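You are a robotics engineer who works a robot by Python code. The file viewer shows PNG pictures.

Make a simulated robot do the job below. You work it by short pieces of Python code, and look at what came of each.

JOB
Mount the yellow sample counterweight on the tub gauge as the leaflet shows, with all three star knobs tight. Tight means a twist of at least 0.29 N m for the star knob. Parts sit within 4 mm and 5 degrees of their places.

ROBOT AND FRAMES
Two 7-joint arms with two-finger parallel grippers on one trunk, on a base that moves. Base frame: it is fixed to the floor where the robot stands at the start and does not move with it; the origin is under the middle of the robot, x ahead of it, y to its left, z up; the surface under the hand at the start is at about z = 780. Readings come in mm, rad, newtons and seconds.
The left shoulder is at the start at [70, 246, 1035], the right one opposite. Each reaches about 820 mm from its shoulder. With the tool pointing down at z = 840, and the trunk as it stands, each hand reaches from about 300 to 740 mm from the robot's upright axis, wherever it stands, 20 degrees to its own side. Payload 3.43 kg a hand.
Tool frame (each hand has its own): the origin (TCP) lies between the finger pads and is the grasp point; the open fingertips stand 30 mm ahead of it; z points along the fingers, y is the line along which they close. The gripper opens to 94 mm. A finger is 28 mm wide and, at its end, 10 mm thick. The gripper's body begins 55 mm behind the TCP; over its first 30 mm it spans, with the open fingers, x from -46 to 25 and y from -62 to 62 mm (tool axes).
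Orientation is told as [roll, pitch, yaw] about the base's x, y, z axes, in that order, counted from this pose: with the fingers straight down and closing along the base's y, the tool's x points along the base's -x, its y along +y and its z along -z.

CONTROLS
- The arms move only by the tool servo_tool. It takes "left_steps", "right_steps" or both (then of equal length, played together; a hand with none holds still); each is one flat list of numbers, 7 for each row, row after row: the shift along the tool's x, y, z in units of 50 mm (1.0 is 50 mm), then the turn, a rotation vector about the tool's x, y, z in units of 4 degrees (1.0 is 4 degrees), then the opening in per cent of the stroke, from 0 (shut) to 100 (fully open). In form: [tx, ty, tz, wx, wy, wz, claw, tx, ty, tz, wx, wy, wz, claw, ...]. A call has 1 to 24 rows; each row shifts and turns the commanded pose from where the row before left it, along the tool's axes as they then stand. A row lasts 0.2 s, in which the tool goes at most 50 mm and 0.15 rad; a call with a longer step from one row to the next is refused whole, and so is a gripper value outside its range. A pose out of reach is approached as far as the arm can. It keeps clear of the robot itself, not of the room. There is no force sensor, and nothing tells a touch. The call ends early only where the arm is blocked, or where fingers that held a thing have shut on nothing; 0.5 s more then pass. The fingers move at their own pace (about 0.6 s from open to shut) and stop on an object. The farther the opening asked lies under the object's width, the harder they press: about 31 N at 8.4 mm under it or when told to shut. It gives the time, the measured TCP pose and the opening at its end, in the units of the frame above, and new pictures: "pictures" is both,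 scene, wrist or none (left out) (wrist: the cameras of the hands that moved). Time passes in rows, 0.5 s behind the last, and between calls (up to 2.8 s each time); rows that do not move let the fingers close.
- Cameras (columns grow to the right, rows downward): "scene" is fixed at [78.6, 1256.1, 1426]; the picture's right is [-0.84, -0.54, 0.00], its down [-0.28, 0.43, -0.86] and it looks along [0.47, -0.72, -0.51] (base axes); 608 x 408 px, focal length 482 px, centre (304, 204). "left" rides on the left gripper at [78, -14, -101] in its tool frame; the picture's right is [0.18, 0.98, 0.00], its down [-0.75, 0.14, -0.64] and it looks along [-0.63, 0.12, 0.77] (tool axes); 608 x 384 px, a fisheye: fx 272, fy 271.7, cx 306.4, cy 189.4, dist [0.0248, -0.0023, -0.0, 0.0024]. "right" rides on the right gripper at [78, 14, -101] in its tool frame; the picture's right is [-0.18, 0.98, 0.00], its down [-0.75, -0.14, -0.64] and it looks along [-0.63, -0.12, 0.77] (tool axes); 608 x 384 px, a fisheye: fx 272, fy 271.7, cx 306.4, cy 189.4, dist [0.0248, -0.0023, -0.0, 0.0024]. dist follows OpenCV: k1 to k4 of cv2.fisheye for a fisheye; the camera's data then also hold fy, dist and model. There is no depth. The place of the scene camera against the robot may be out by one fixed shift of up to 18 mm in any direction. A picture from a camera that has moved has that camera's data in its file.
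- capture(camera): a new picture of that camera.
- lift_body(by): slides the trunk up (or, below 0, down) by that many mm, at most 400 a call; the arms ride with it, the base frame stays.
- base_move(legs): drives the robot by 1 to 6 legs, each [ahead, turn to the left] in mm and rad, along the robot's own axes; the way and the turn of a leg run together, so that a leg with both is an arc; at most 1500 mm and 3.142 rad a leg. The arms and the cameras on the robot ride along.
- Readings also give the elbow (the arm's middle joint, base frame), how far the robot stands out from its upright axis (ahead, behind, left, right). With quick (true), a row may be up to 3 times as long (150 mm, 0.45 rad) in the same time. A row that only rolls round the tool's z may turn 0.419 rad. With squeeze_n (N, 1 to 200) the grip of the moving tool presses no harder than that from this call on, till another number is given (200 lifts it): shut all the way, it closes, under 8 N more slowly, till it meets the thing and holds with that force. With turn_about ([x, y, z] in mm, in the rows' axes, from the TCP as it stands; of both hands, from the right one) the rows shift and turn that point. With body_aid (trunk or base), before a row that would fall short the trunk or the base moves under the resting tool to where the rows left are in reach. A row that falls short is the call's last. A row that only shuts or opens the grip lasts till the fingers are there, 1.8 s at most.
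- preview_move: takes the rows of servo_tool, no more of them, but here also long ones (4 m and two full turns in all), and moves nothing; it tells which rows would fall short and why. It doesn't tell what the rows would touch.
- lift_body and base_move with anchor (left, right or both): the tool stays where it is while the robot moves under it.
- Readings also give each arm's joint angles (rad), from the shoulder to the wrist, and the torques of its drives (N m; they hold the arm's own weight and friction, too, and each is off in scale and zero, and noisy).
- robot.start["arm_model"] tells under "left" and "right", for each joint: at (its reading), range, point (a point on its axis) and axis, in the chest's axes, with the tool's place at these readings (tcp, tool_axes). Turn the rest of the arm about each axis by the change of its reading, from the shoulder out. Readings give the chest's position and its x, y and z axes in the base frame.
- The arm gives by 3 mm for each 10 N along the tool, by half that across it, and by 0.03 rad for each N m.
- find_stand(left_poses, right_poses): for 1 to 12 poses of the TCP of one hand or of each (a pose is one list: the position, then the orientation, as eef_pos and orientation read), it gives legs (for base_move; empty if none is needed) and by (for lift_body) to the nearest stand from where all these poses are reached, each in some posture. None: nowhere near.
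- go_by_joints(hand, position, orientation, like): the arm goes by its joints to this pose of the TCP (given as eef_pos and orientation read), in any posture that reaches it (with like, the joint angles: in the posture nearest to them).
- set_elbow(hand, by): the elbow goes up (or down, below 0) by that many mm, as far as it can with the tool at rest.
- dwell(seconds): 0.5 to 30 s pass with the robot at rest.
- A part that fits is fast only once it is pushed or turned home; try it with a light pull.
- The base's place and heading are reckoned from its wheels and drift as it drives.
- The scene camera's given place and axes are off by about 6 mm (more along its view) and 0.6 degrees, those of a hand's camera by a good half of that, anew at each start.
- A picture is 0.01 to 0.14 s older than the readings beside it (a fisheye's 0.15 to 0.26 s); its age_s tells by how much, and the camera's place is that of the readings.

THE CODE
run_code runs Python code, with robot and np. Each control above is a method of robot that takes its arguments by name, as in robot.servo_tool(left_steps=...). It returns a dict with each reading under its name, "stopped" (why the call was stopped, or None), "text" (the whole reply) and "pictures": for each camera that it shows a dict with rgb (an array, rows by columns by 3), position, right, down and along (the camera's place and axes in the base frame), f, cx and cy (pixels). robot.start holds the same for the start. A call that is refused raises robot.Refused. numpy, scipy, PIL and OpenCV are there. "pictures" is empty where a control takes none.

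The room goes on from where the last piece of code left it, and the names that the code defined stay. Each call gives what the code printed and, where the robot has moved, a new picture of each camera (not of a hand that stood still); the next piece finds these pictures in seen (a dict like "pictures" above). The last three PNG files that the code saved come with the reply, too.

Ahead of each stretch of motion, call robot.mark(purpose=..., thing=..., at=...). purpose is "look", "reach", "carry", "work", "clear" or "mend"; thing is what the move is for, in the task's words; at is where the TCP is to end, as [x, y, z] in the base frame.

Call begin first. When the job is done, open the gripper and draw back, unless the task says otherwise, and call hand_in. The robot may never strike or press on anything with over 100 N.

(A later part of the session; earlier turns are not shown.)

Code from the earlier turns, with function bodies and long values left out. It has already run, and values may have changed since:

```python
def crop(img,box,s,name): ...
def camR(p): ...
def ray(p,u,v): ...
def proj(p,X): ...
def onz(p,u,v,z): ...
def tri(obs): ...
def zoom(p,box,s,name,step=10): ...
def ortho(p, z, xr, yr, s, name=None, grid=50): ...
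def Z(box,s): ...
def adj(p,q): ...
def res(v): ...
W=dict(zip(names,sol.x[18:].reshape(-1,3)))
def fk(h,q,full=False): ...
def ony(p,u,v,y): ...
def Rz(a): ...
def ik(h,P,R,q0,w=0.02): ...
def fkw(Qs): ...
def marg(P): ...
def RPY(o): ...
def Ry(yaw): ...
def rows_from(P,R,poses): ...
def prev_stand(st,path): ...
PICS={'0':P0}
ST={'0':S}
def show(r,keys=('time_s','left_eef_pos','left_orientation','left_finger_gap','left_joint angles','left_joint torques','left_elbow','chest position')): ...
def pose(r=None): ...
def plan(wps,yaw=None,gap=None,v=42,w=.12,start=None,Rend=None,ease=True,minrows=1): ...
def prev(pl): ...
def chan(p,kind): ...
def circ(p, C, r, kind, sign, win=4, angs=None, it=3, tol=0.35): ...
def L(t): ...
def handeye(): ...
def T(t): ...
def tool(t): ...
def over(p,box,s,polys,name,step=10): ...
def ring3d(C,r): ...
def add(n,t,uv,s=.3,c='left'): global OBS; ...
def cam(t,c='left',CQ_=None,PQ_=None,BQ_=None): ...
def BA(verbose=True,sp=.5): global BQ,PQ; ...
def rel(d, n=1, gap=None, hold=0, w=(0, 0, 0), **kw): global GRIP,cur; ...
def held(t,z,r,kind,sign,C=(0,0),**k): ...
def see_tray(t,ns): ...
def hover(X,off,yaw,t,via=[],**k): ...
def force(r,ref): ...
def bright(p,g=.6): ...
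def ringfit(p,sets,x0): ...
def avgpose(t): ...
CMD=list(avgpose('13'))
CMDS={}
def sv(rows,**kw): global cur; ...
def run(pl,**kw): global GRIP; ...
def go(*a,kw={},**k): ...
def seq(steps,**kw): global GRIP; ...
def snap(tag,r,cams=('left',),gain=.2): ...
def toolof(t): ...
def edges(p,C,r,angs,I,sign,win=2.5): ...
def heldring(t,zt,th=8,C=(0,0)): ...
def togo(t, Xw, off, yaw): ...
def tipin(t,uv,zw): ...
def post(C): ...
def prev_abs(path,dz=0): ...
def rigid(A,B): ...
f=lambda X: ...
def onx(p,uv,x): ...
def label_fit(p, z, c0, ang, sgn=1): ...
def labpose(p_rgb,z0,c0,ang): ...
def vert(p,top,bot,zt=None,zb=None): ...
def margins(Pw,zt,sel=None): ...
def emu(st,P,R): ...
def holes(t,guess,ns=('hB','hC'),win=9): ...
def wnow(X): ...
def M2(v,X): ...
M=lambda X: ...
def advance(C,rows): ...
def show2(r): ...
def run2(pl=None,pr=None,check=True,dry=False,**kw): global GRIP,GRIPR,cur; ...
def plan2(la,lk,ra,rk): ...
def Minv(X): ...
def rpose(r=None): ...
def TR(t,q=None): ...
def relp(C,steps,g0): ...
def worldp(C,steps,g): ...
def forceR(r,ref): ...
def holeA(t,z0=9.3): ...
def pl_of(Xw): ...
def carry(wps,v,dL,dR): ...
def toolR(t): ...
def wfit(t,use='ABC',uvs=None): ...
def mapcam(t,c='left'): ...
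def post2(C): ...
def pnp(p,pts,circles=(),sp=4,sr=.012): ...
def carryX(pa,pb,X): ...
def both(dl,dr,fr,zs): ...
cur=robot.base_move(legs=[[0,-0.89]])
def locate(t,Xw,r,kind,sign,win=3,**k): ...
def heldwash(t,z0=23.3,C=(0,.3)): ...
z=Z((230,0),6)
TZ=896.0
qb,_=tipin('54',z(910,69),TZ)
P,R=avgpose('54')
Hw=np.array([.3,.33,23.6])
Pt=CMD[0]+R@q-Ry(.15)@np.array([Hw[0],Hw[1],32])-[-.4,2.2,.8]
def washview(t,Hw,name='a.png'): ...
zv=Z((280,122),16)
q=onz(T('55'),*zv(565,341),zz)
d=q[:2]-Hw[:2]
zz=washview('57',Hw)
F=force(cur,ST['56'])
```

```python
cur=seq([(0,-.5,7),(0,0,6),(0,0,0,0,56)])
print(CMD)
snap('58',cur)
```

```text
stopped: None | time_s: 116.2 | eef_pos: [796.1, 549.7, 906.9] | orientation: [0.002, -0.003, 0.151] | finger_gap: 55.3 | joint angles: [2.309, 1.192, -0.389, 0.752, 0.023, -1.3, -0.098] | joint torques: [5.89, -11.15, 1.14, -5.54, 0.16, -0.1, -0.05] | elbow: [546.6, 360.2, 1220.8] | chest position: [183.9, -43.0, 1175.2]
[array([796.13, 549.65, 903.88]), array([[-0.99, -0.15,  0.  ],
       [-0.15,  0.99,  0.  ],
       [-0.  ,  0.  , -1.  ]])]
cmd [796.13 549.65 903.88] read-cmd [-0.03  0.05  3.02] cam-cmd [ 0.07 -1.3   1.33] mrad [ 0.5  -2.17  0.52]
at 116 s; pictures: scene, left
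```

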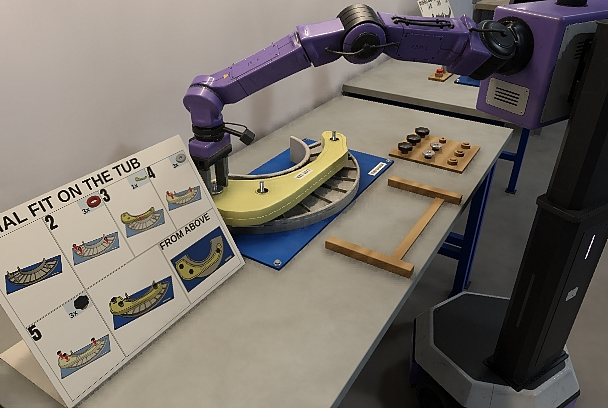

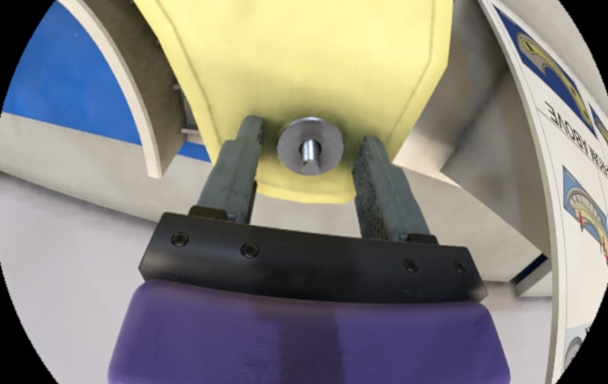

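```python
zoom(bright(PICS['58']['left'],.8),(255,100,365,200),8,'a.png')
c=circ(T('58'),[0,0,28],18.3,'blue',-1,win=4,it=5); print(c['C'],c['r'],c['rms'],c['n'])
print(W)
P=CMD[0]
for wps in ([P+[0,0,36],(770,480,962),(720,280,965),(640,40,940),(540,-65,875),(509,-82,852)],):
    pl=plan(wps,yaw=-.9,gap=56,v=48,start=tuple(CMD)); print(len(pl[1])); print(prev(pl))
```

```text
[-0.72 -4.23 28.  ] 18.008754045870273 0.5043302590618488 59
{'ring1': array([433.77, -82.24, 807.06]), 'ring2': array([ 434.93, -152.6 ,  807.06]), 'ring3': array([ 436.48, -223.09,  807.08]), 'wash1': array([508.92, -81.05, 803.87]), 'wash2': array([ 510.1 , -151.28,  803.84]), 'wash3': array([ 511.26, -221.56,  803.82]), 'knob1': array([582.61, -74.88, 810.72]), 'knob2': array([ 584.46, -149.75,  810.72]), 'knob3': array([ 584.7 , -225.85,  810.72]), 'tc1': array([393.42, -48.1 , 785.29]), 'tc2': array([ 397.66, -257.82,  785.35]), 'tc3': array([621.75, -43.85, 785.3 ]), 'hA': array([437.63,  88.29, 838.32]), 'hB': array([424.6 , 443.2 , 838.35]), 'hC': array([512.27, 504.6 , 838.34]), 'scr1': array([599.89,   3.58, 786.35]), 'scr2': array([588.3 , 596.58, 786.36]), 'tipB': array([707.57, 488.14, 896.02]), 'tipC': array([795.23, 549.55, 895.99]), 'baseB': array([707.57, 488.13, 820.68]), 'baseA': array([720.23, 133.31, 820.66]), 'shA': array([720.22, 133.28, 869.25]), 'lab1': array([403.36, 288.69, 838.27]), 'lab2': array([383.5 , 287.5 , 838.31]), 'lab3': array([403.61, 348.6 , 838.25]), 'wc': array([556.2 , 457.94, 838.2 ]), 'bat1': array([543.67, 137.26, 798.37]), 'bat2': array([544.37, 114.31, 797.96]), 'wall': array([862.93, 451.09, 860.61]), 'tipA': array([720.26, 133.35, 896.  ]), 'baseC': array([795.23, 549.57, 820.68])}
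18
every row is in reach
at 116 s; pictures: scene, a.png
```

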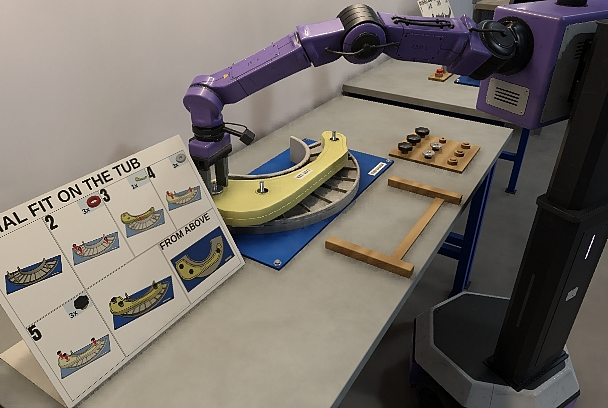

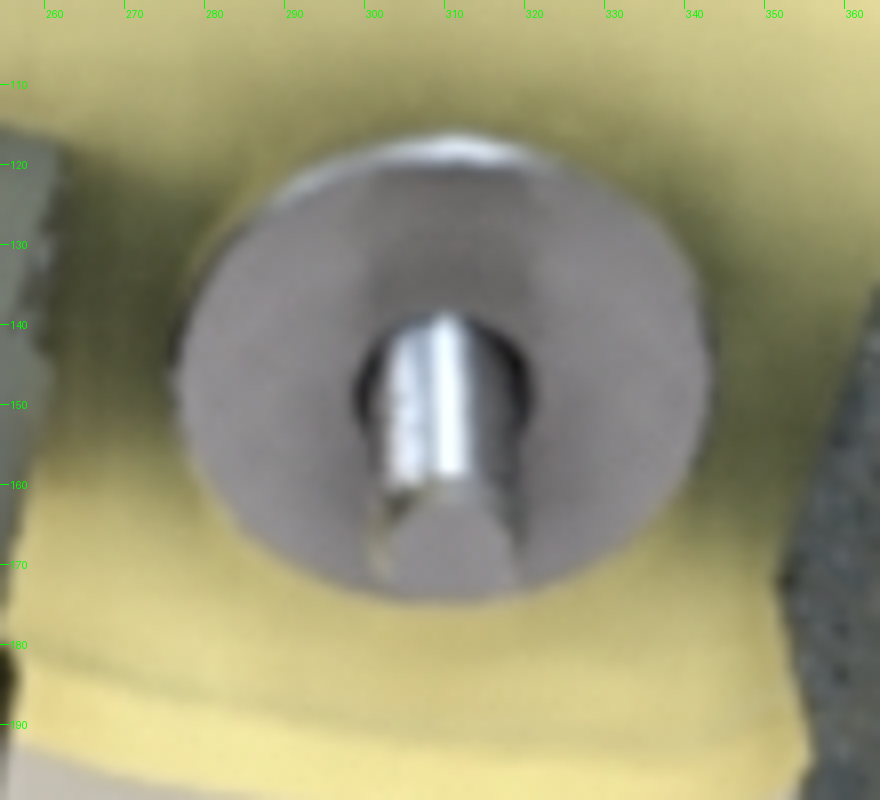

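```python
print(proj(T('58'),np.array([[0,.33,23.6],[0,.33,28],[0,0,9]])), proj(T('57'),np.array([[0,.33,23.6]])))
zoom(bright(PICS['57']['left'],.8),(255,100,365,200),8,'b.png')
```

```text
[[310.89 153.11]
 [310.74 148.87]
 [310.78 168.72]] [[310.89 153.11]]
at 116 s; pictures: b.png
```

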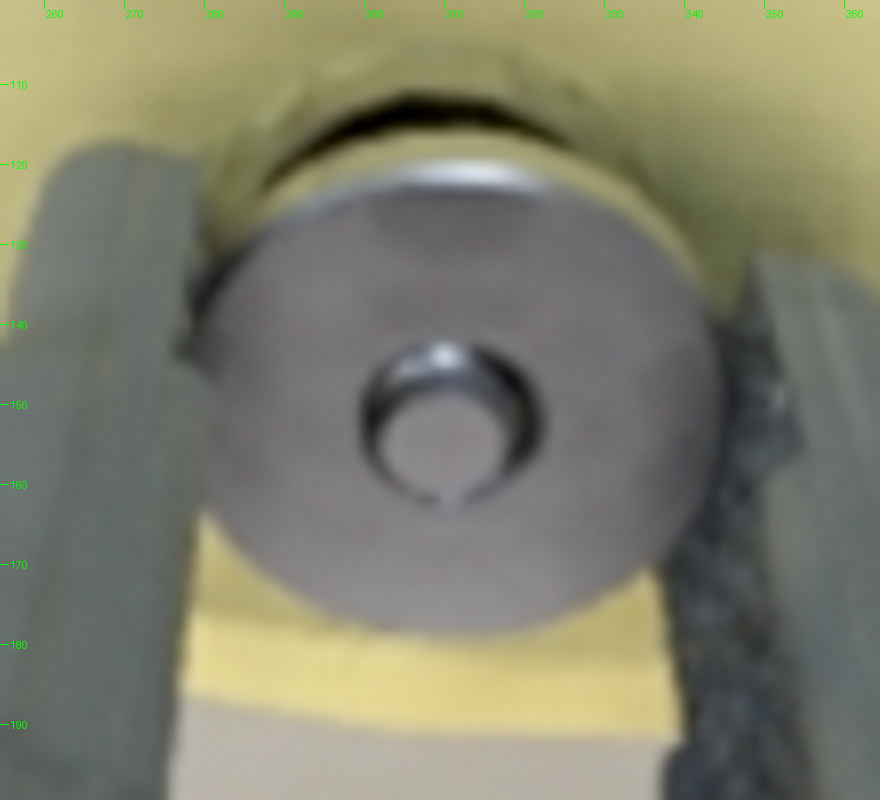

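```python
robot.mark(purpose='reach',thing='second washer',at=[509,-82,827])
P=CMD[0]
cur=go([P+[0,0,36],(770,480,962),(720,280,965),(640,40,940),(540,-65,875),(509,-82.3,852)],yaw=-.9,gap=56,v=48)
snap('59',cur)
c=locate('59',W['wash1'],18,'blue',1,win=7)
over(T('59'),(250,70,370,190),7,[ring3d(c['C'],c['r']),ring3d(c['C'],6)],'a.png')
```

```text
stopped: None | time_s: 122.4 | eef_pos: [506.6, -82.0, 854.2] | orientation: [-0.004, 0.002, -0.897] | finger_gap: 55.6 | joint angles: [1.857, 0.552, 0.86, 2.306, -1.445, -1.168, 1.574] | joint torques: [11.29, -0.49, 5.43, 0.43, -0.02, 0.09, 0.06] | elbow: [635.1, 164.7, 1228.8] | chest position: [184.4, -42.8, 1175.8]
cmd [509.  -82.3 852. ] read-cmd [-2.4  0.3  2.2] cam-cmd [-2.84  0.59  2.6 ] mrad [-0.95  4.8   2.09]
in tool [-0.3   1.01 49.88] expected [-0.53  2.23 49.88] world [507.82 -81.62 803.87] r 18.44 0.1 67
at 122 s; pictures: scene, left, a.png
```

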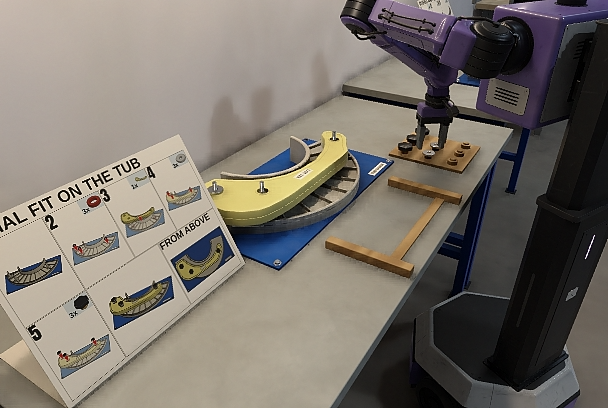

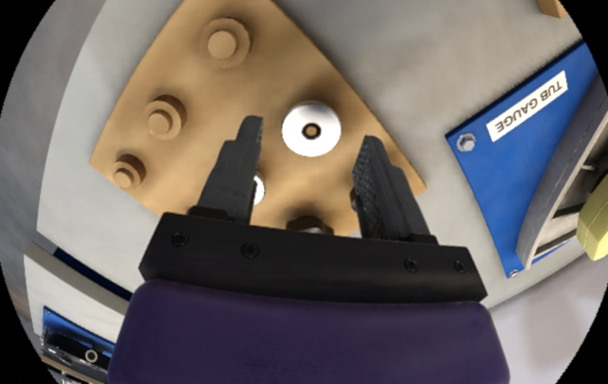

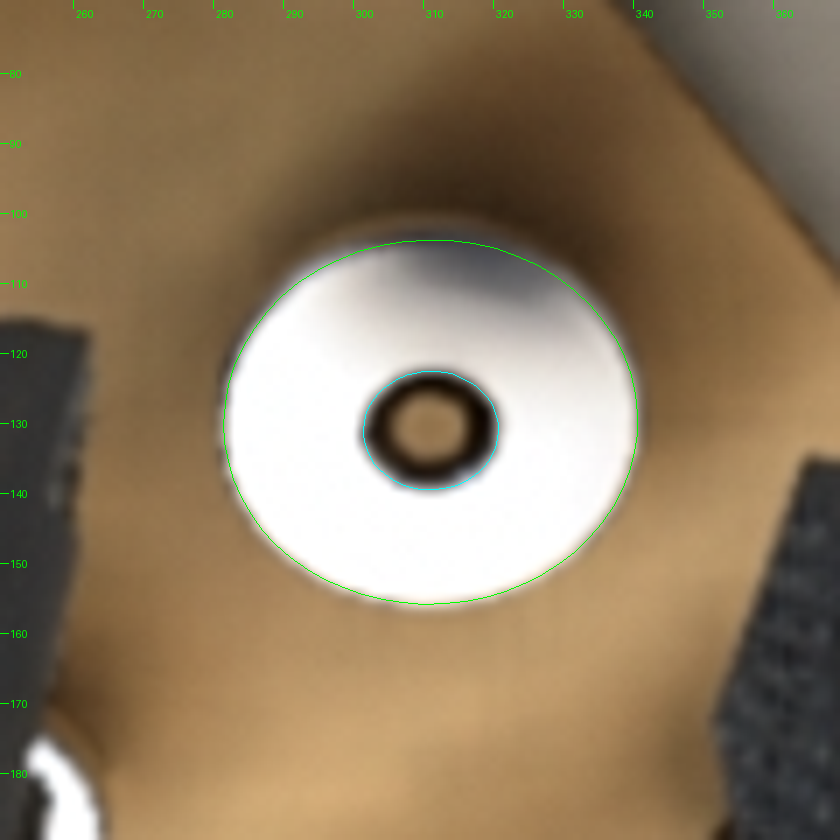

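```python
dz=CMD[0][2]-827.0
cur=seq([(c['C'][0],c['C'][1]-.3,13),(0,0,dz-13),(0,0,0,0,0)])
snap('60',cur)
P,R=avgpose('60'); zw=(2*P[2]+CMD[0][2])/3-803.85; print(zw)
Hw=heldwash('60',zw)
over(T('60'),(260,100,360,200),8,[ring3d(Hw,18.3),ring3d(Hw,6)],'a.png')
```

```text
stopped: None | time_s: 124.0 | eef_pos: [507.3, -80.6, 828.2] | orientation: [-0.005, -0.003, -0.9] | finger_gap: 36.5 | joint angles: [1.799, 0.525, 0.822, 2.267, -1.538, -1.124, 1.59] | joint torques: [11.9, -0.39, 5.34, 0.56, 0.1, -0.01, -0.02] | elbow: [640.3, 158.2, 1217.0] | chest position: [184.4, -42.7, 1175.8]
cmd [509.2  -82.01 827.  ] read-cmd [-1.9   1.41  1.2 ] cam-cmd [-2.27  2.4   1.7 ] mrad [-5.15  1.97  0.38]
24.21367589532565
hole [-1.93  0.31 24.21] 6.09 0.1
at 124 s; pictures: scene, left, a.png
```

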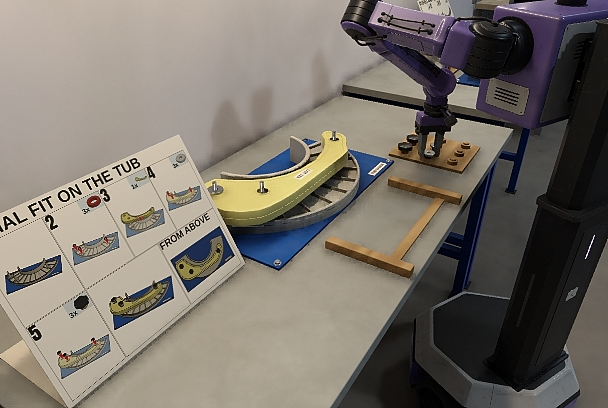

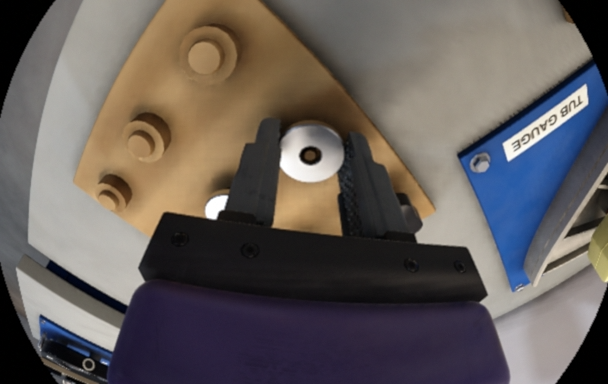

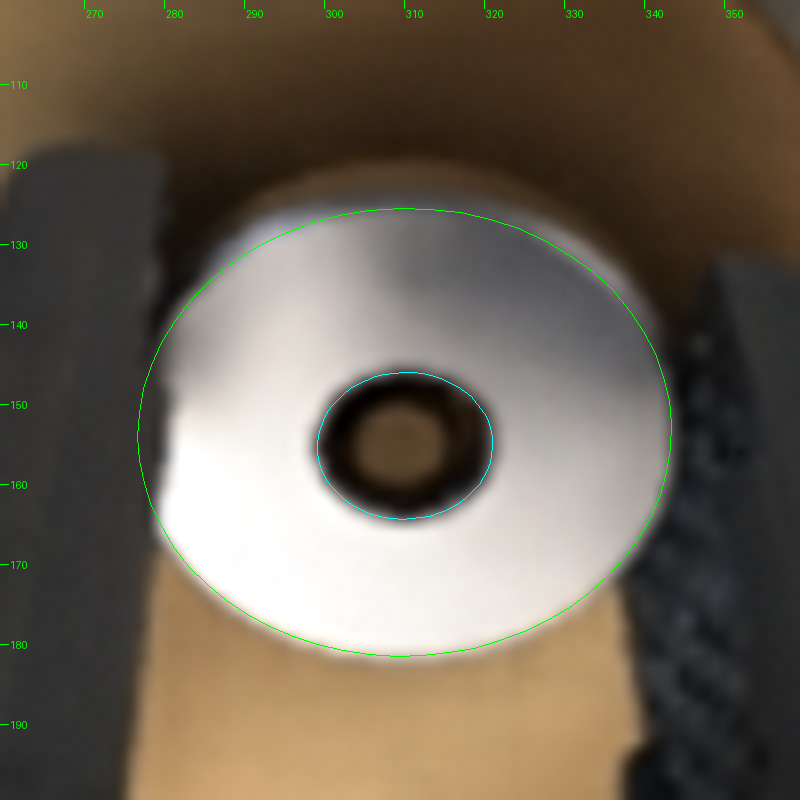

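```python
robot.mark(purpose='carry',thing='second washer',at=[707,487,904])
P=CMD[0]; tg=np.array([708.6,487.7,0])-Ry(.15)@np.r_[Hw[:2],0]
cur=go([P+[0,0,20],P+[25,12,50],(640,60,935),(700,280,958),tg+[0,-25,950],tg+[0,0,937],tg+[0,0,928]],yaw=.15,v=48)
snap('61',cur); zz=washview('61',Hw)
```

```text
stopped: None | time_s: 127.8 | eef_pos: [707.0, 487.1, 928.6] | orientation: [-0.003, -0.004, 0.148] | finger_gap: 36.5 | joint angles: [2.475, 2.183, 1.065, 1.531, -1.232, -2.286, 0.829] | joint torques: [2.41, -13.12, 6.65, 3.17, 0.01, 0.11, 0.0] | elbow: [387.1, 415.1, 1051.8] | chest position: [184.8, -42.1, 1173.2]
cmd [706.73 487.1  928.  ] read-cmd [ 0.27 -0.    0.6 ] cam-cmd [-1.85  1.74  0.89] mrad [-4.49 -3.58 -1.98]
tip z in tool 32.54750534845061
at 128 s; pictures: scene, left, a.png
```

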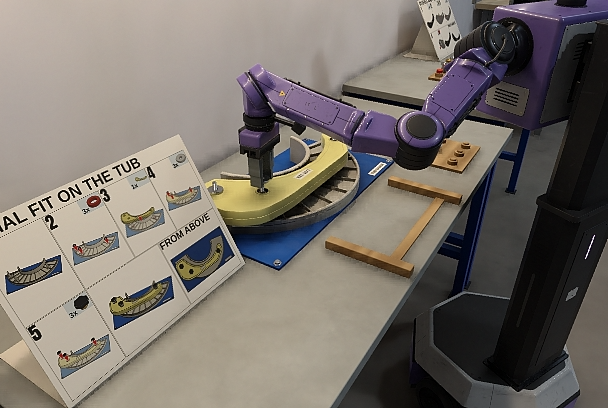

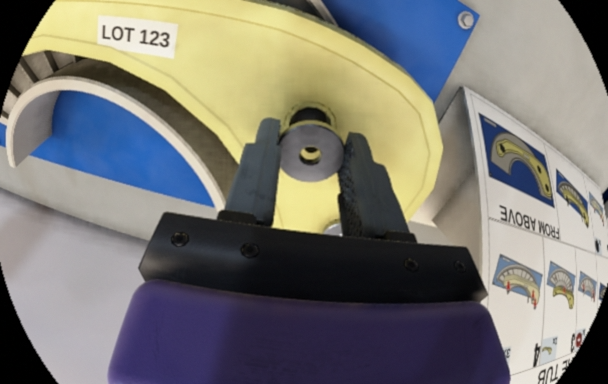

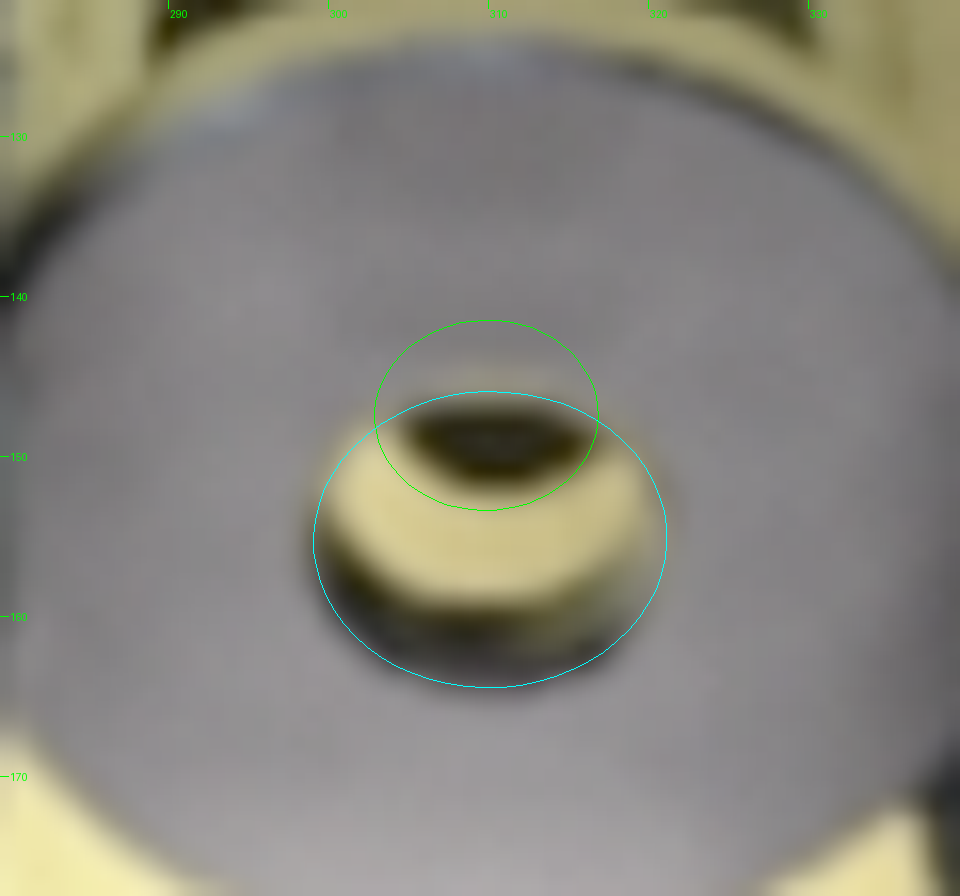

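```python
zv=Z((280,122),16)
d=onz(T('61'),*zv(497,487),zz)[:2]-onz(T('61'),*zv(487,510),zz)[:2]; print(d)
cur=seq([(d[0],d[1],2),(0,0,5)])
snap('62',cur,gain=0); zz=washview('62',Hw)
```

```text
[1.04 0.16]
stopped: None | time_s: 128.9 | eef_pos: [707.3, 488.4, 919.3] | orientation: [-0.005, -0.002, 0.146] | finger_gap: 36.5 | joint angles: [2.482, 2.194, 1.051, 1.527, -1.257, -2.262, 0.808] | joint torques: [1.28, -13.17, 6.61, 2.78, -0.2, -0.36, 0.03] | elbow: [384.3, 411.1, 1048.5] | chest position: [184.9, -42.1, 1174.7]
cmd [705.53 487.28 921.15] read-cmd [ 1.77  1.12 -1.85] cam-cmd [0.31 1.37 0.62] mrad [-4.03 -1.57 -3.52]
tip z in tool 24.737414810818336
at 129 s; pictures: scene, left, a.png
```

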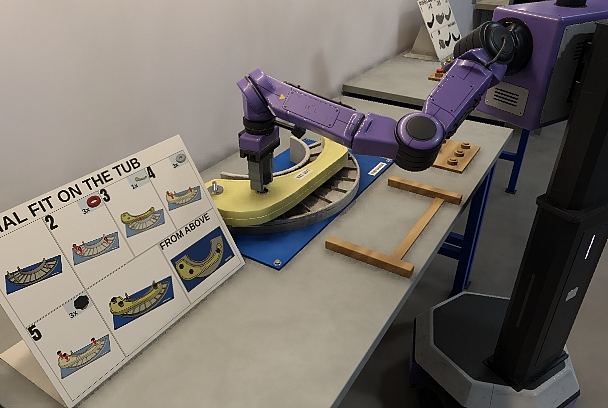

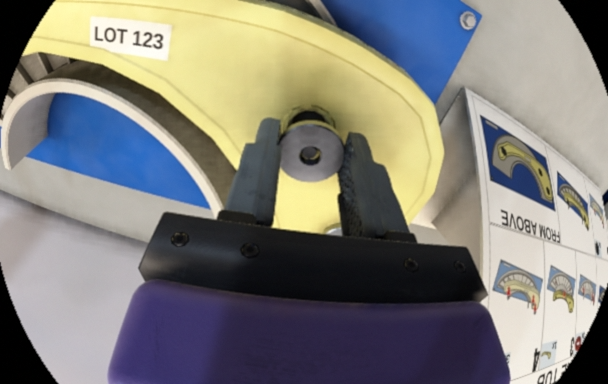

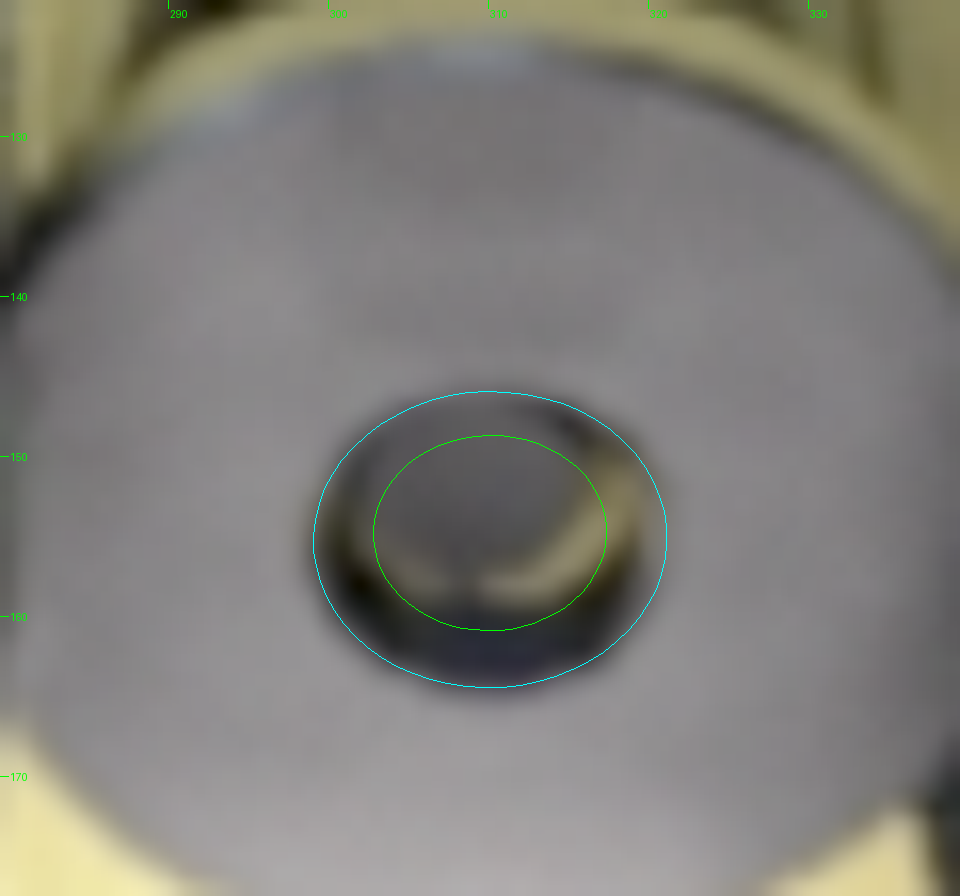

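```python
cur=seq([(1.2,-.5,1.5),(0,0,4)])
snap('63',cur,gain=0); zz=washview('63',Hw)
```

```text
stopped: None | time_s: 129.8 | eef_pos: [707.1, 488.1, 916.4] | orientation: [-0.005, -0.006, 0.148] | finger_gap: 36.5 | joint angles: [2.484, 2.201, 1.042, 1.531, -1.272, -2.244, 0.798] | joint torques: [0.91, -11.32, 6.05, 2.9, -0.18, -0.49, -0.04] | elbow: [382.9, 411.2, 1046.6] | chest position: [184.7, -42.5, 1174.8]
cmd [704.42 486.6  915.65] read-cmd [2.68 1.5  0.75] cam-cmd [ 1.5  -0.28  0.46] mrad [-4.28 -6.1  -2.01]
tip z in tool 20.053617844881614
at 130 s; pictures: scene, left, a.png
```

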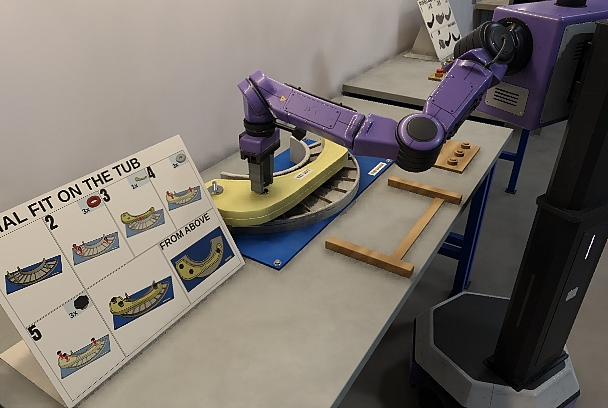

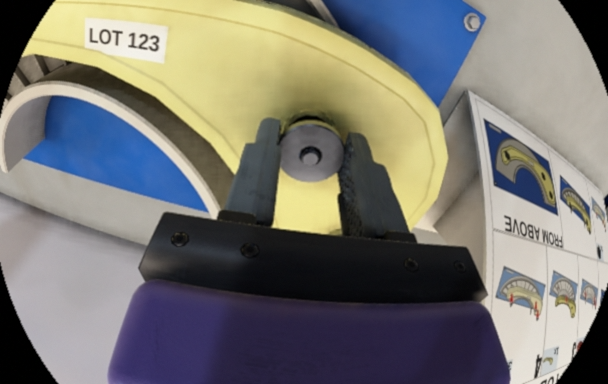

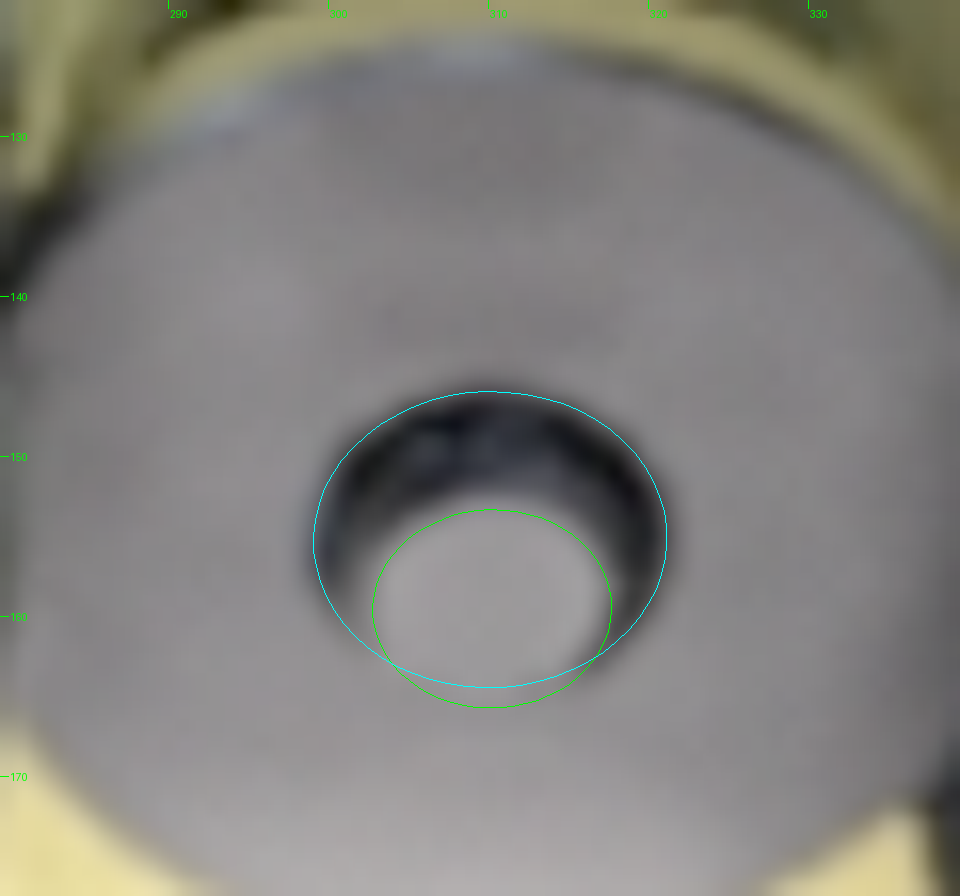

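```python
cur=seq([(.2,-.3,6.5),(0,0,5.5),(0,0,0,0,56)])
snap('64',cur)
zoom(bright(PICS['64']['left'],.8),(255,100,365,200),8,'a.png')
P=CMD[0]
wps=[P+[0,0,36],(706,430,960),(695,260,958),(630,20,930),(540,-125,875),(510,-152.4,852)]
pl=plan(wps,yaw=-.9,gap=56,v=48,start=tuple(CMD)); print(len(pl[1])); print(prev(pl))
```

```text
stopped: None | time_s: 130.8 | eef_pos: [704.7, 486.8, 903.8] | orientation: [0.0, -0.002, 0.15] | finger_gap: 55.3 | joint angles: [2.487, 2.211, 1.018, 1.522, -1.306, -2.21, 0.773] | joint torques: [1.25, -11.76, 5.5, 2.52, 0.09, 0.17, -0.07] | elbow: [381.2, 411.4, 1041.9] | chest position: [183.2, -42.2, 1174.1]
cmd [704.28 486.26 903.65] read-cmd [0.42 0.54 0.15] cam-cmd [-1.03  0.35  2.  ] mrad [ 0.38 -1.05 -0.32]
17
every row is in reach
at 131 s; pictures: scene, left, a.png
```

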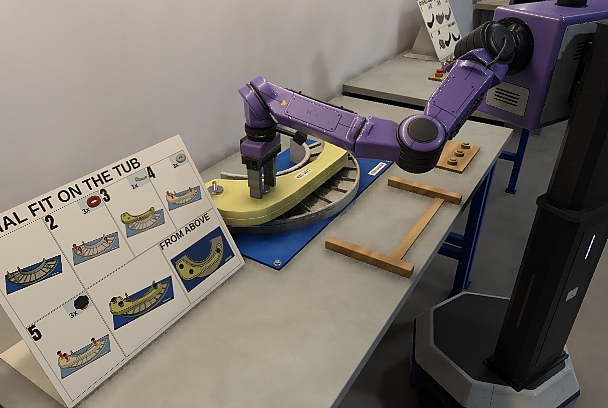

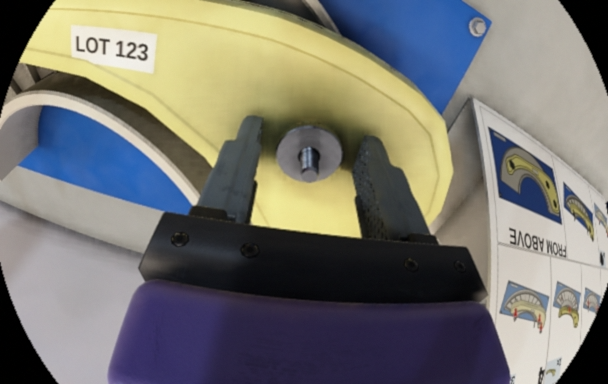

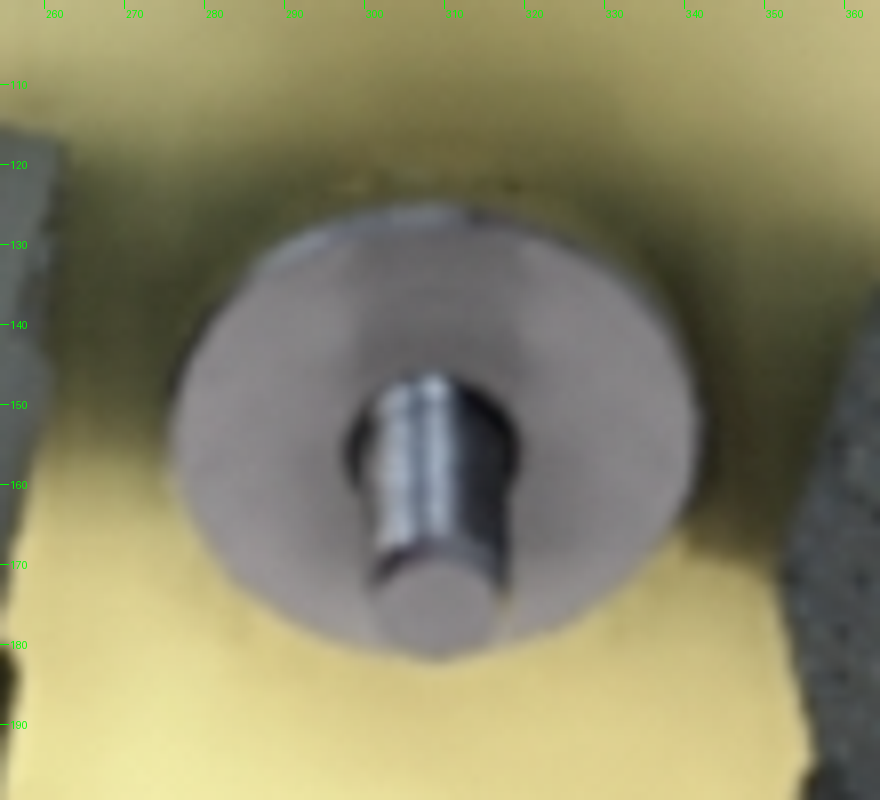

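```python
print([k for k in cur.keys()])
for t,r in ST.items():
    ks=[k for k in r if 'left' in k and ('elbow' in k or 'angles' in k or 'eef' in k)]
    print(t,[r[k] for k in ks])
```

```text
['stopped', 'text', 'time_s', 'left_eef_pos', 'left_orientation', 'left_finger_gap', 'left_joint angles', 'left_joint torques', 'left_elbow', 'right_eef_pos', 'right_orientation', 'right_finger_gap', 'right_joint angles', 'right_joint torques', 'right_elbow', "left joints allow a turn about the tool's z of", 'trunk travel left (down, up)', 'robot x, y, heading', 'stands out', 'chest position', 'chest axes', 'pictures']
0 [[436.9, 219.6, 1109.5], [2.96, 0.529, 0.539, 1.721, 0.051, -1.873, 1.138], [142.7, 379.8, 1283.3]]
1 [[437.0, 220.6, 1239.0], [2.958, 0.529, 0.539, 1.721, 0.051, -1.871, 1.136], [143.6, 379.0, 1410.6]]
2 [[674.7, -43.6, 1238.9], [2.962, 0.527, 0.539, 1.721, 0.052, -1.873, 1.136], [480.6, 231.2, 1414.2]]
3 [[478.4, -220.0, 936.5], [2.325, -0.007, 0.904, 2.011, -0.693, -0.92, 1.283], [547.4, 23.7, 1344.5]]
4 [[434.2, -222.0, 852.1], [2.215, -0.265, 0.817, 1.967, -0.869, -0.679, 1.424], [520.9, -46.2, 1310.9]]
5 [[436.3, -223.9, 827.4], [2.11, -0.264, 0.792, 1.93, -0.988, -0.689, 1.494], [532.7, -52.3, 1287.7]]
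6 [[714.0, 72.4, 949.7], [2.74, 0.862, 0.079, 2.101, -0.836, -1.094, 1.08], [545.8, 295.3, 1326.7]]
7 [[724.5, 133.3, 930.4], [2.871, 0.986, -0.134, 2.079, -0.916, -1.11, 0.948], [528.8, 332.5, 1305.4]]
8 [[721.1, 134.9, 906.4], [2.796, 1.014, -0.12, 2.073, -0.995, -1.059, 0.963], [539.6, 330.3, 1297.3]]
9 [[721.9, 133.3, 868.0], [2.608, 1.04, -0.035, 2.018, -1.086, -0.977, 0.969], [557.8, 325.0, 1274.3]]
10 [[722.0, 133.4, 868.2], [2.635, 1.028, -0.058, 2.037, -1.08, -0.972, 0.976], [556.9, 322.7, 1278.1]]
11 [[722.0, 133.5, 867.2], [2.498, 1.004, 0.072, 1.916, -0.853, -1.134, 0.897], [572.6, 309.0, 1271.5]]
12 [[723.6, 133.7, 861.2], [2.464, 1.002, 0.08, 1.908, -0.866, -1.112, 0.89], [576.1, 306.0, 1266.6]]
13 [[724.6, 132.8, 855.8], [2.445, 1.0, 0.087, 1.902, -0.873, -1.1, 0.887], [576.0, 307.8, 1266.5]]
14 [[435.0, -152.7, 850.3], [2.234, -0.119, 0.785, 2.218, -1.169, -0.637, 1.642], [541.5, -10.9, 1322.2]]
15 [[435.3, -152.3, 827.2], [2.196, -0.185, 0.733, 2.189, -1.251, -0.569, 1.686], [537.8, -24.7, 1310.1]]
16 [[782.3, 481.0, 947.9], [2.697, 0.867, -0.869, 1.258, 0.148, -1.098, -0.136], [541.4, 315.7, 1306.6]]
17 [[795.1, 551.3, 934.1], [2.499, 1.126, -0.684, 0.799, 0.183, -1.346, -0.145], [552.4, 350.9, 1235.5]]
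18 [[793.7, 553.0, 903.0], [2.377, 1.176, -0.572, 0.761, 0.162, -1.304, -0.162], [558.3, 352.9, 1216.2]]
19 [[794.8, 549.7, 898.2], [2.36, 1.178, -0.559, 0.764, 0.159, -1.293, -0.162], [557.5, 351.5, 1215.9]]
20 [[795.3, 550.5, 885.0], [2.304, 1.196, -0.508, 0.752, 0.152, -1.274, -0.169], [559.0, 352.8, 1208.5]]
21 [[795.1, 550.0, 870.3], [2.217, 1.215, -0.431, 0.731, 0.147, -1.251, -0.18], [559.5, 351.1, 1197.0]]
22 [[793.7, 548.5, 851.9], [2.115, 1.23, -0.346, 0.716, 0.145, -1.222, -0.194], [560.5, 351.5, 1189.0]]
22b [[795.3, 548.6, 939.5], [2.532, 1.112, -0.707, 0.819, 0.178, -1.347, -0.141], [552.9, 348.7, 1243.6]]
22c [[795.5, 549.5, 1018.9], [2.534, 1.115, -0.703, 0.817, 0.173, -1.351, -0.138], [552.9, 349.7, 1322.8]]
23 [[432.9, -81.7, 849.8], [2.012, -0.157, 0.55, 2.286, 0.974, 0.559, -1.248], [569.2, -29.0, 1343.6]]
24 [[432.5, -83.3, 829.9], [1.934, -0.178, 0.52, 2.229, 0.906, 0.571, -1.215], [573.9, -36.6, 1321.2]]
25 [[706.6, 486.7, 933.3], [2.169, 0.717, -1.018, 1.478, 1.045, -0.916, -0.867], [609.2, 252.0, 1347.7]]
26 [[708.3, 488.3, 903.1], [2.098, 0.775, -0.935, 1.424, 1.031, -0.864, -0.873], [611.8, 264.1, 1322.1]]
27 [[707.4, 488.1, 882.0], [2.047, 0.817, -0.876, 1.389, 1.021, -0.829, -0.883], [611.8, 272.8, 1309.7]]
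28 [[709.1, 488.1, 853.2], [1.946, 0.867, -0.775, 1.318, 0.998, -0.798, -0.866], [613.1, 280.0, 1287.5]]
29 [[394.0, 344.4, 875.4], [2.519, 0.941, -1.346, 2.45, 2.337, -0.618, -1.693], [551.1, 329.8, 1362.9]]
30 [[391.7, 347.2, 832.7], [2.443, 1.098, -1.227, 2.339, 2.478, -0.62, -1.817], [547.1, 352.3, 1321.5]]
31 [[393.3, 346.9, 841.5], [2.489, 1.066, -1.276, 2.363, 2.428, -0.607, -1.782], [547.8, 349.2, 1332.0]]
32 [[394.0, 349.8, 848.4], [2.492, 1.045, -1.29, 2.367, 2.412, -0.609, -1.761], [548.2, 346.5, 1334.6]]
33 [[394.3, 350.1, 848.2], [2.492, 1.045, -1.29, 2.368, 2.412, -0.611, -1.763], [548.2, 346.5, 1334.6]]
34 [[394.1, 349.2, 857.7], [2.508, 1.004, -1.321, 2.395, 2.335, -0.604, -1.702], [547.9, 339.5, 1346.7]]
35 [[394.1, 349.2, 857.7], [2.51, 1.005, -1.323, 2.393, 2.33, -0.604, -1.698], [548.1, 340.5, 1345.8]]
36 [[370.2, 352.8, 858.3], [2.48, 1.061, -1.379, 2.389, 2.321, -0.703, -1.7], [545.5, 351.9, 1334.0]]
37 [[369.5, 353.7, 881.4], [2.522, 0.97, -1.447, 2.452, 2.265, -0.703, -1.651], [546.0, 337.4, 1355.7]]
38 [[-27.6, 341.3, 881.4], [2.522, 0.97, -1.447, 2.449, 2.264, -0.702, -1.648], [88.6, 473.2, 1354.6]]
39 [[283.1, 520.0, 821.8], [2.649, 1.588, -0.78, 1.644, 1.555, -1.501, -1.087], [7.9, 467.3, 1144.9]]
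40 [[341.3, 522.7, 821.8], [2.665, 1.691, -0.602, 1.653, 1.386, -1.237, -1.152], [1.3, 462.1, 1118.2]]
41 [[366.4, 524.3, 824.5], [2.684, 1.765, -0.522, 1.646, 1.274, -1.108, -1.162], [-1.7, 453.4, 1100.7]]
42 [[366.2, 523.5, 821.8], [2.684, 1.768, -0.524, 1.642, 1.271, -1.11, -1.161], [-3.8, 453.6, 1096.6]]
43 [[367.3, 526.5, 837.0], [2.627, 1.681, -0.494, 1.702, 1.363, -1.131, -1.19], [4.0, 462.6, 1122.3]]
44 [[625.1, 555.2, 943.9], [1.78, 0.899, 0.534, 1.468, 2.025, -0.972, -1.234], [206.6, 487.6, 1189.7]]
45 [[670.4, 563.2, 929.3], [1.655, 0.747, 0.604, 1.244, 2.04, -0.96, -1.145], [248.9, 477.0, 1169.8]]
46 [[670.4, 561.1, 891.4], [1.52, 0.691, 0.642, 1.122, 2.051, -1.019, -1.108], [260.5, 465.2, 1140.3]]
47 [[671.3, 561.7, 867.6], [1.435, 0.651, 0.665, 1.03, 2.049, -1.052, -1.07], [268.1, 460.5, 1117.3]]
48 [[669.9, 561.5, 856.8], [1.356, 0.604, 0.689, 0.916, 2.044, -1.087, -1.007], [277.7, 452.4, 1100.7]]
49 [[672.2, 560.1, 855.6], [1.358, 0.602, 0.689, 0.915, 2.04, -1.082, -1.007], [279.2, 447.0, 1099.8]]
50 [[569.8, 421.5, 1000.5], [2.428, -0.276, -0.218, 1.569, 0.74, -1.096, 0.054], [349.5, 241.4, 1369.3]]
51 [[787.3, -62.6, 999.5], [2.44, -0.204, -0.15, 1.569, 0.613, -1.065, 0.117], [514.7, 16.8, 1374.7]]
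52 [[509.6, -220.9, 852.1], [2.251, -0.321, 0.625, 1.847, -0.527, -0.569, 0.925], [510.9, -40.7, 1331.3]]
53 [[512.6, -222.5, 827.5], [2.15, -0.316, 0.606, 1.798, -0.653, -0.564, 1.004], [521.2, -47.8, 1300.5]]
54 [[792.0, 475.6, 950.9], [2.686, 0.932, -0.71, 1.213, -0.016, -1.134, -0.003], [535.9, 334.6, 1306.3]]
55 [[799.5, 546.9, 928.1], [2.423, 1.157, -0.48, 0.791, 0.023, -1.326, -0.077], [543.0, 362.7, 1233.2]]
56 [[797.1, 549.6, 925.3], [2.421, 1.162, -0.482, 0.787, 0.023, -1.325, -0.08], [542.4, 362.5, 1238.3]]
57 [[796.0, 549.6, 916.6], [2.375, 1.176, -0.443, 0.771, 0.021, -1.316, -0.089], [545.0, 361.3, 1226.4]]
58 [[796.1, 549.7, 906.9], [2.309, 1.192, -0.389, 0.752, 0.023, -1.3, -0.098], [546.6, 360.2, 1220.8]]
59 [[506.6, -82.0, 854.2], [1.857, 0.552, 0.86, 2.306, -1.445, -1.168, 1.574], [635.1, 164.7, 1228.8]]
60 [[507.3, -80.6, 828.2], [1.799, 0.525, 0.822, 2.267, -1.538, -1.124, 1.59], [640.3, 158.2, 1217.0]]
61 [[707.0, 487.1, 928.6], [2.475, 2.183, 1.065, 1.531, -1.232, -2.286, 0.829], [387.1, 415.1, 1051.8]]
62 [[707.3, 488.4, 919.3], [2.482, 2.194, 1.051, 1.527, -1.257, -2.262, 0.808], [384.3, 411.1, 1048.5]]
63 [[707.1, 488.1, 916.4], [2.484, 2.201, 1.042, 1.531, -1.272, -2.244, 0.798], [382.9, 411.2, 1046.6]]
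64 [[704.7, 486.8, 903.8], [2.487, 2.211, 1.018, 1.522, -1.306, -2.21, 0.773], [381.2, 411.4, 1041.9]]
at 131 s; pictures: none, as the robot has not moved
```

```python
robot.mark(purpose='reach',thing='third washer',at=[510,-152,827])
P=CMD[0]
cur=go([P+[0,0,36],(706,430,960),(700,270,958),(635,30,930),(540,-125,875),(510,-152.2,852)],yaw=-.9,gap=56,v=48)
snap('65',cur)
c=locate('65',W['wash2'],18,'blue',1,win=7)
over(T('65'),(250,70,370,190),7,[ring3d(c['C'],c['r']),ring3d(c['C'],6)],'a.png')
```

```text
stopped: None | time_s: 134.8 | eef_pos: [509.6, -152.7, 851.7] | orientation: [0.005, 0.007, -0.899] | finger_gap: 55.5 | joint angles: [1.843, 0.307, 0.929, 2.084, -1.293, -1.133, 1.543] | joint torques: [12.57, 0.11, 6.65, -0.16, 0.01, 0.09, -0.01] | elbow: [633.2, 94.5, 1233.1] | chest position: [185.3, -41.7, 1174.7]
cmd [ 510.  -152.2  852. ] read-cmd [-0.4 -0.5 -0.3] cam-cmd [-0.61  1.05  0.73] mrad [6.63 1.06 1.85]
in tool [-0.71 -1.99 48.32] expected [-0.01  0.65 48.32] world [ 508.47 -153.47  803.83] r 18.49 0.1 71
at 135 s; pictures: scene, left, a.png
```

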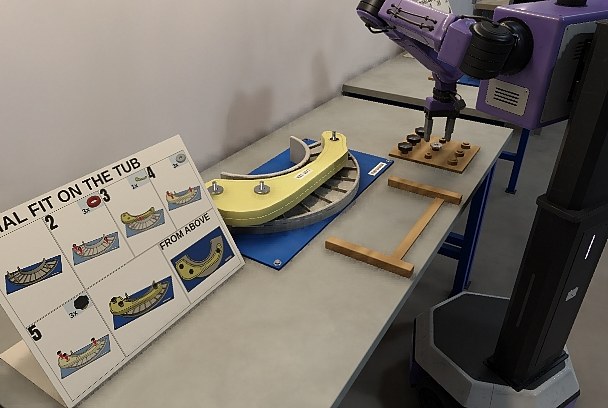

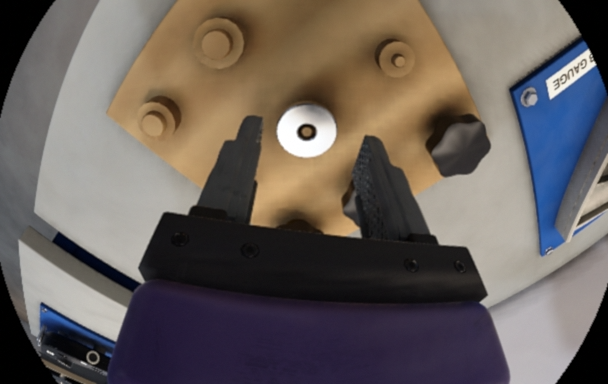

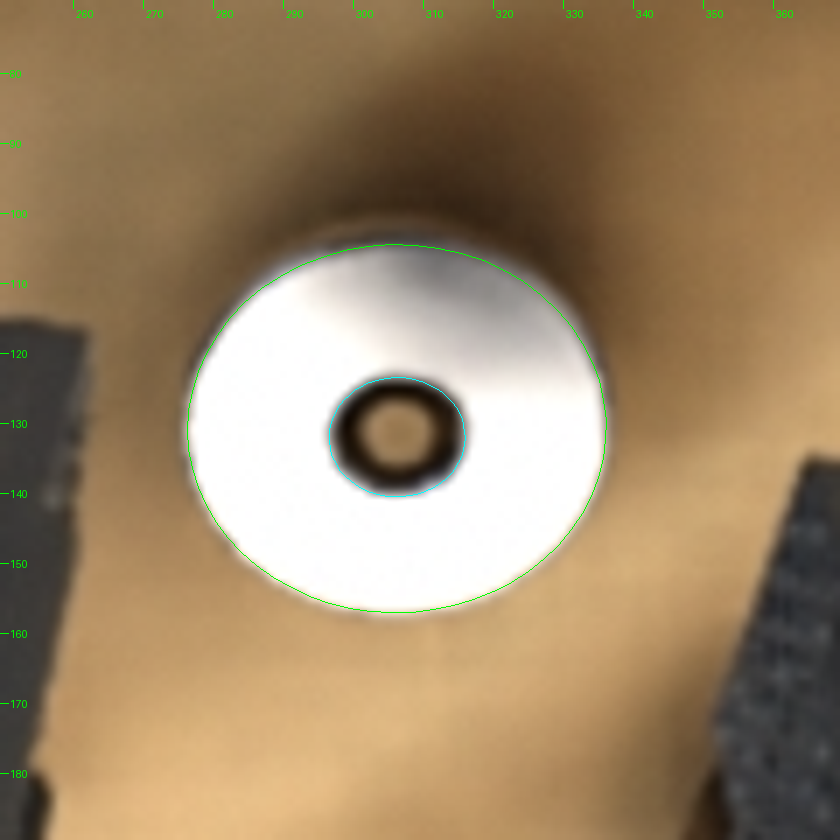

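```python
dz=CMD[0][2]-827.0
cur=seq([(c['C'][0],c['C'][1]-.3,13),(0,0,dz-13),(0,0,0,0,0)])
snap('66',cur)
P,R=avgpose('66'); zw=(2*P[2]+CMD[0][2])/3-803.85; print(zw)
Hw=heldwash('66',zw)
over(T('66'),(260,100,360,200),8,[ring3d(Hw,18.3),ring3d(Hw,6)],'a.png')
zoom(bright(PICS['65']['left'],.5),(410,95,510,195),8,'b.png')
```

```text
stopped: None | time_s: 136.4 | eef_pos: [509.0, -153.4, 827.3] | orientation: [0.002, 0.0, -0.898] | finger_gap: 36.4 | joint angles: [1.794, 0.272, 0.892, 2.044, -1.363, -1.086, 1.553] | joint torques: [12.38, 0.07, 6.36, -0.76, 0.12, -0.06, -0.06] | elbow: [630.3, 84.1, 1217.9] | chest position: [185.1, -41.9, 1174.7]
cmd [ 508.54 -154.09  827.  ] read-cmd [0.46 0.69 0.3 ] cam-cmd [-0.18  1.71 -0.85] mrad [-0.46 -1.09  2.78]
22.948424763478897
hole [-0.73  0.5  22.95] 6.07 0.09
at 136 s; pictures: scene, left, a.png, b.png
```

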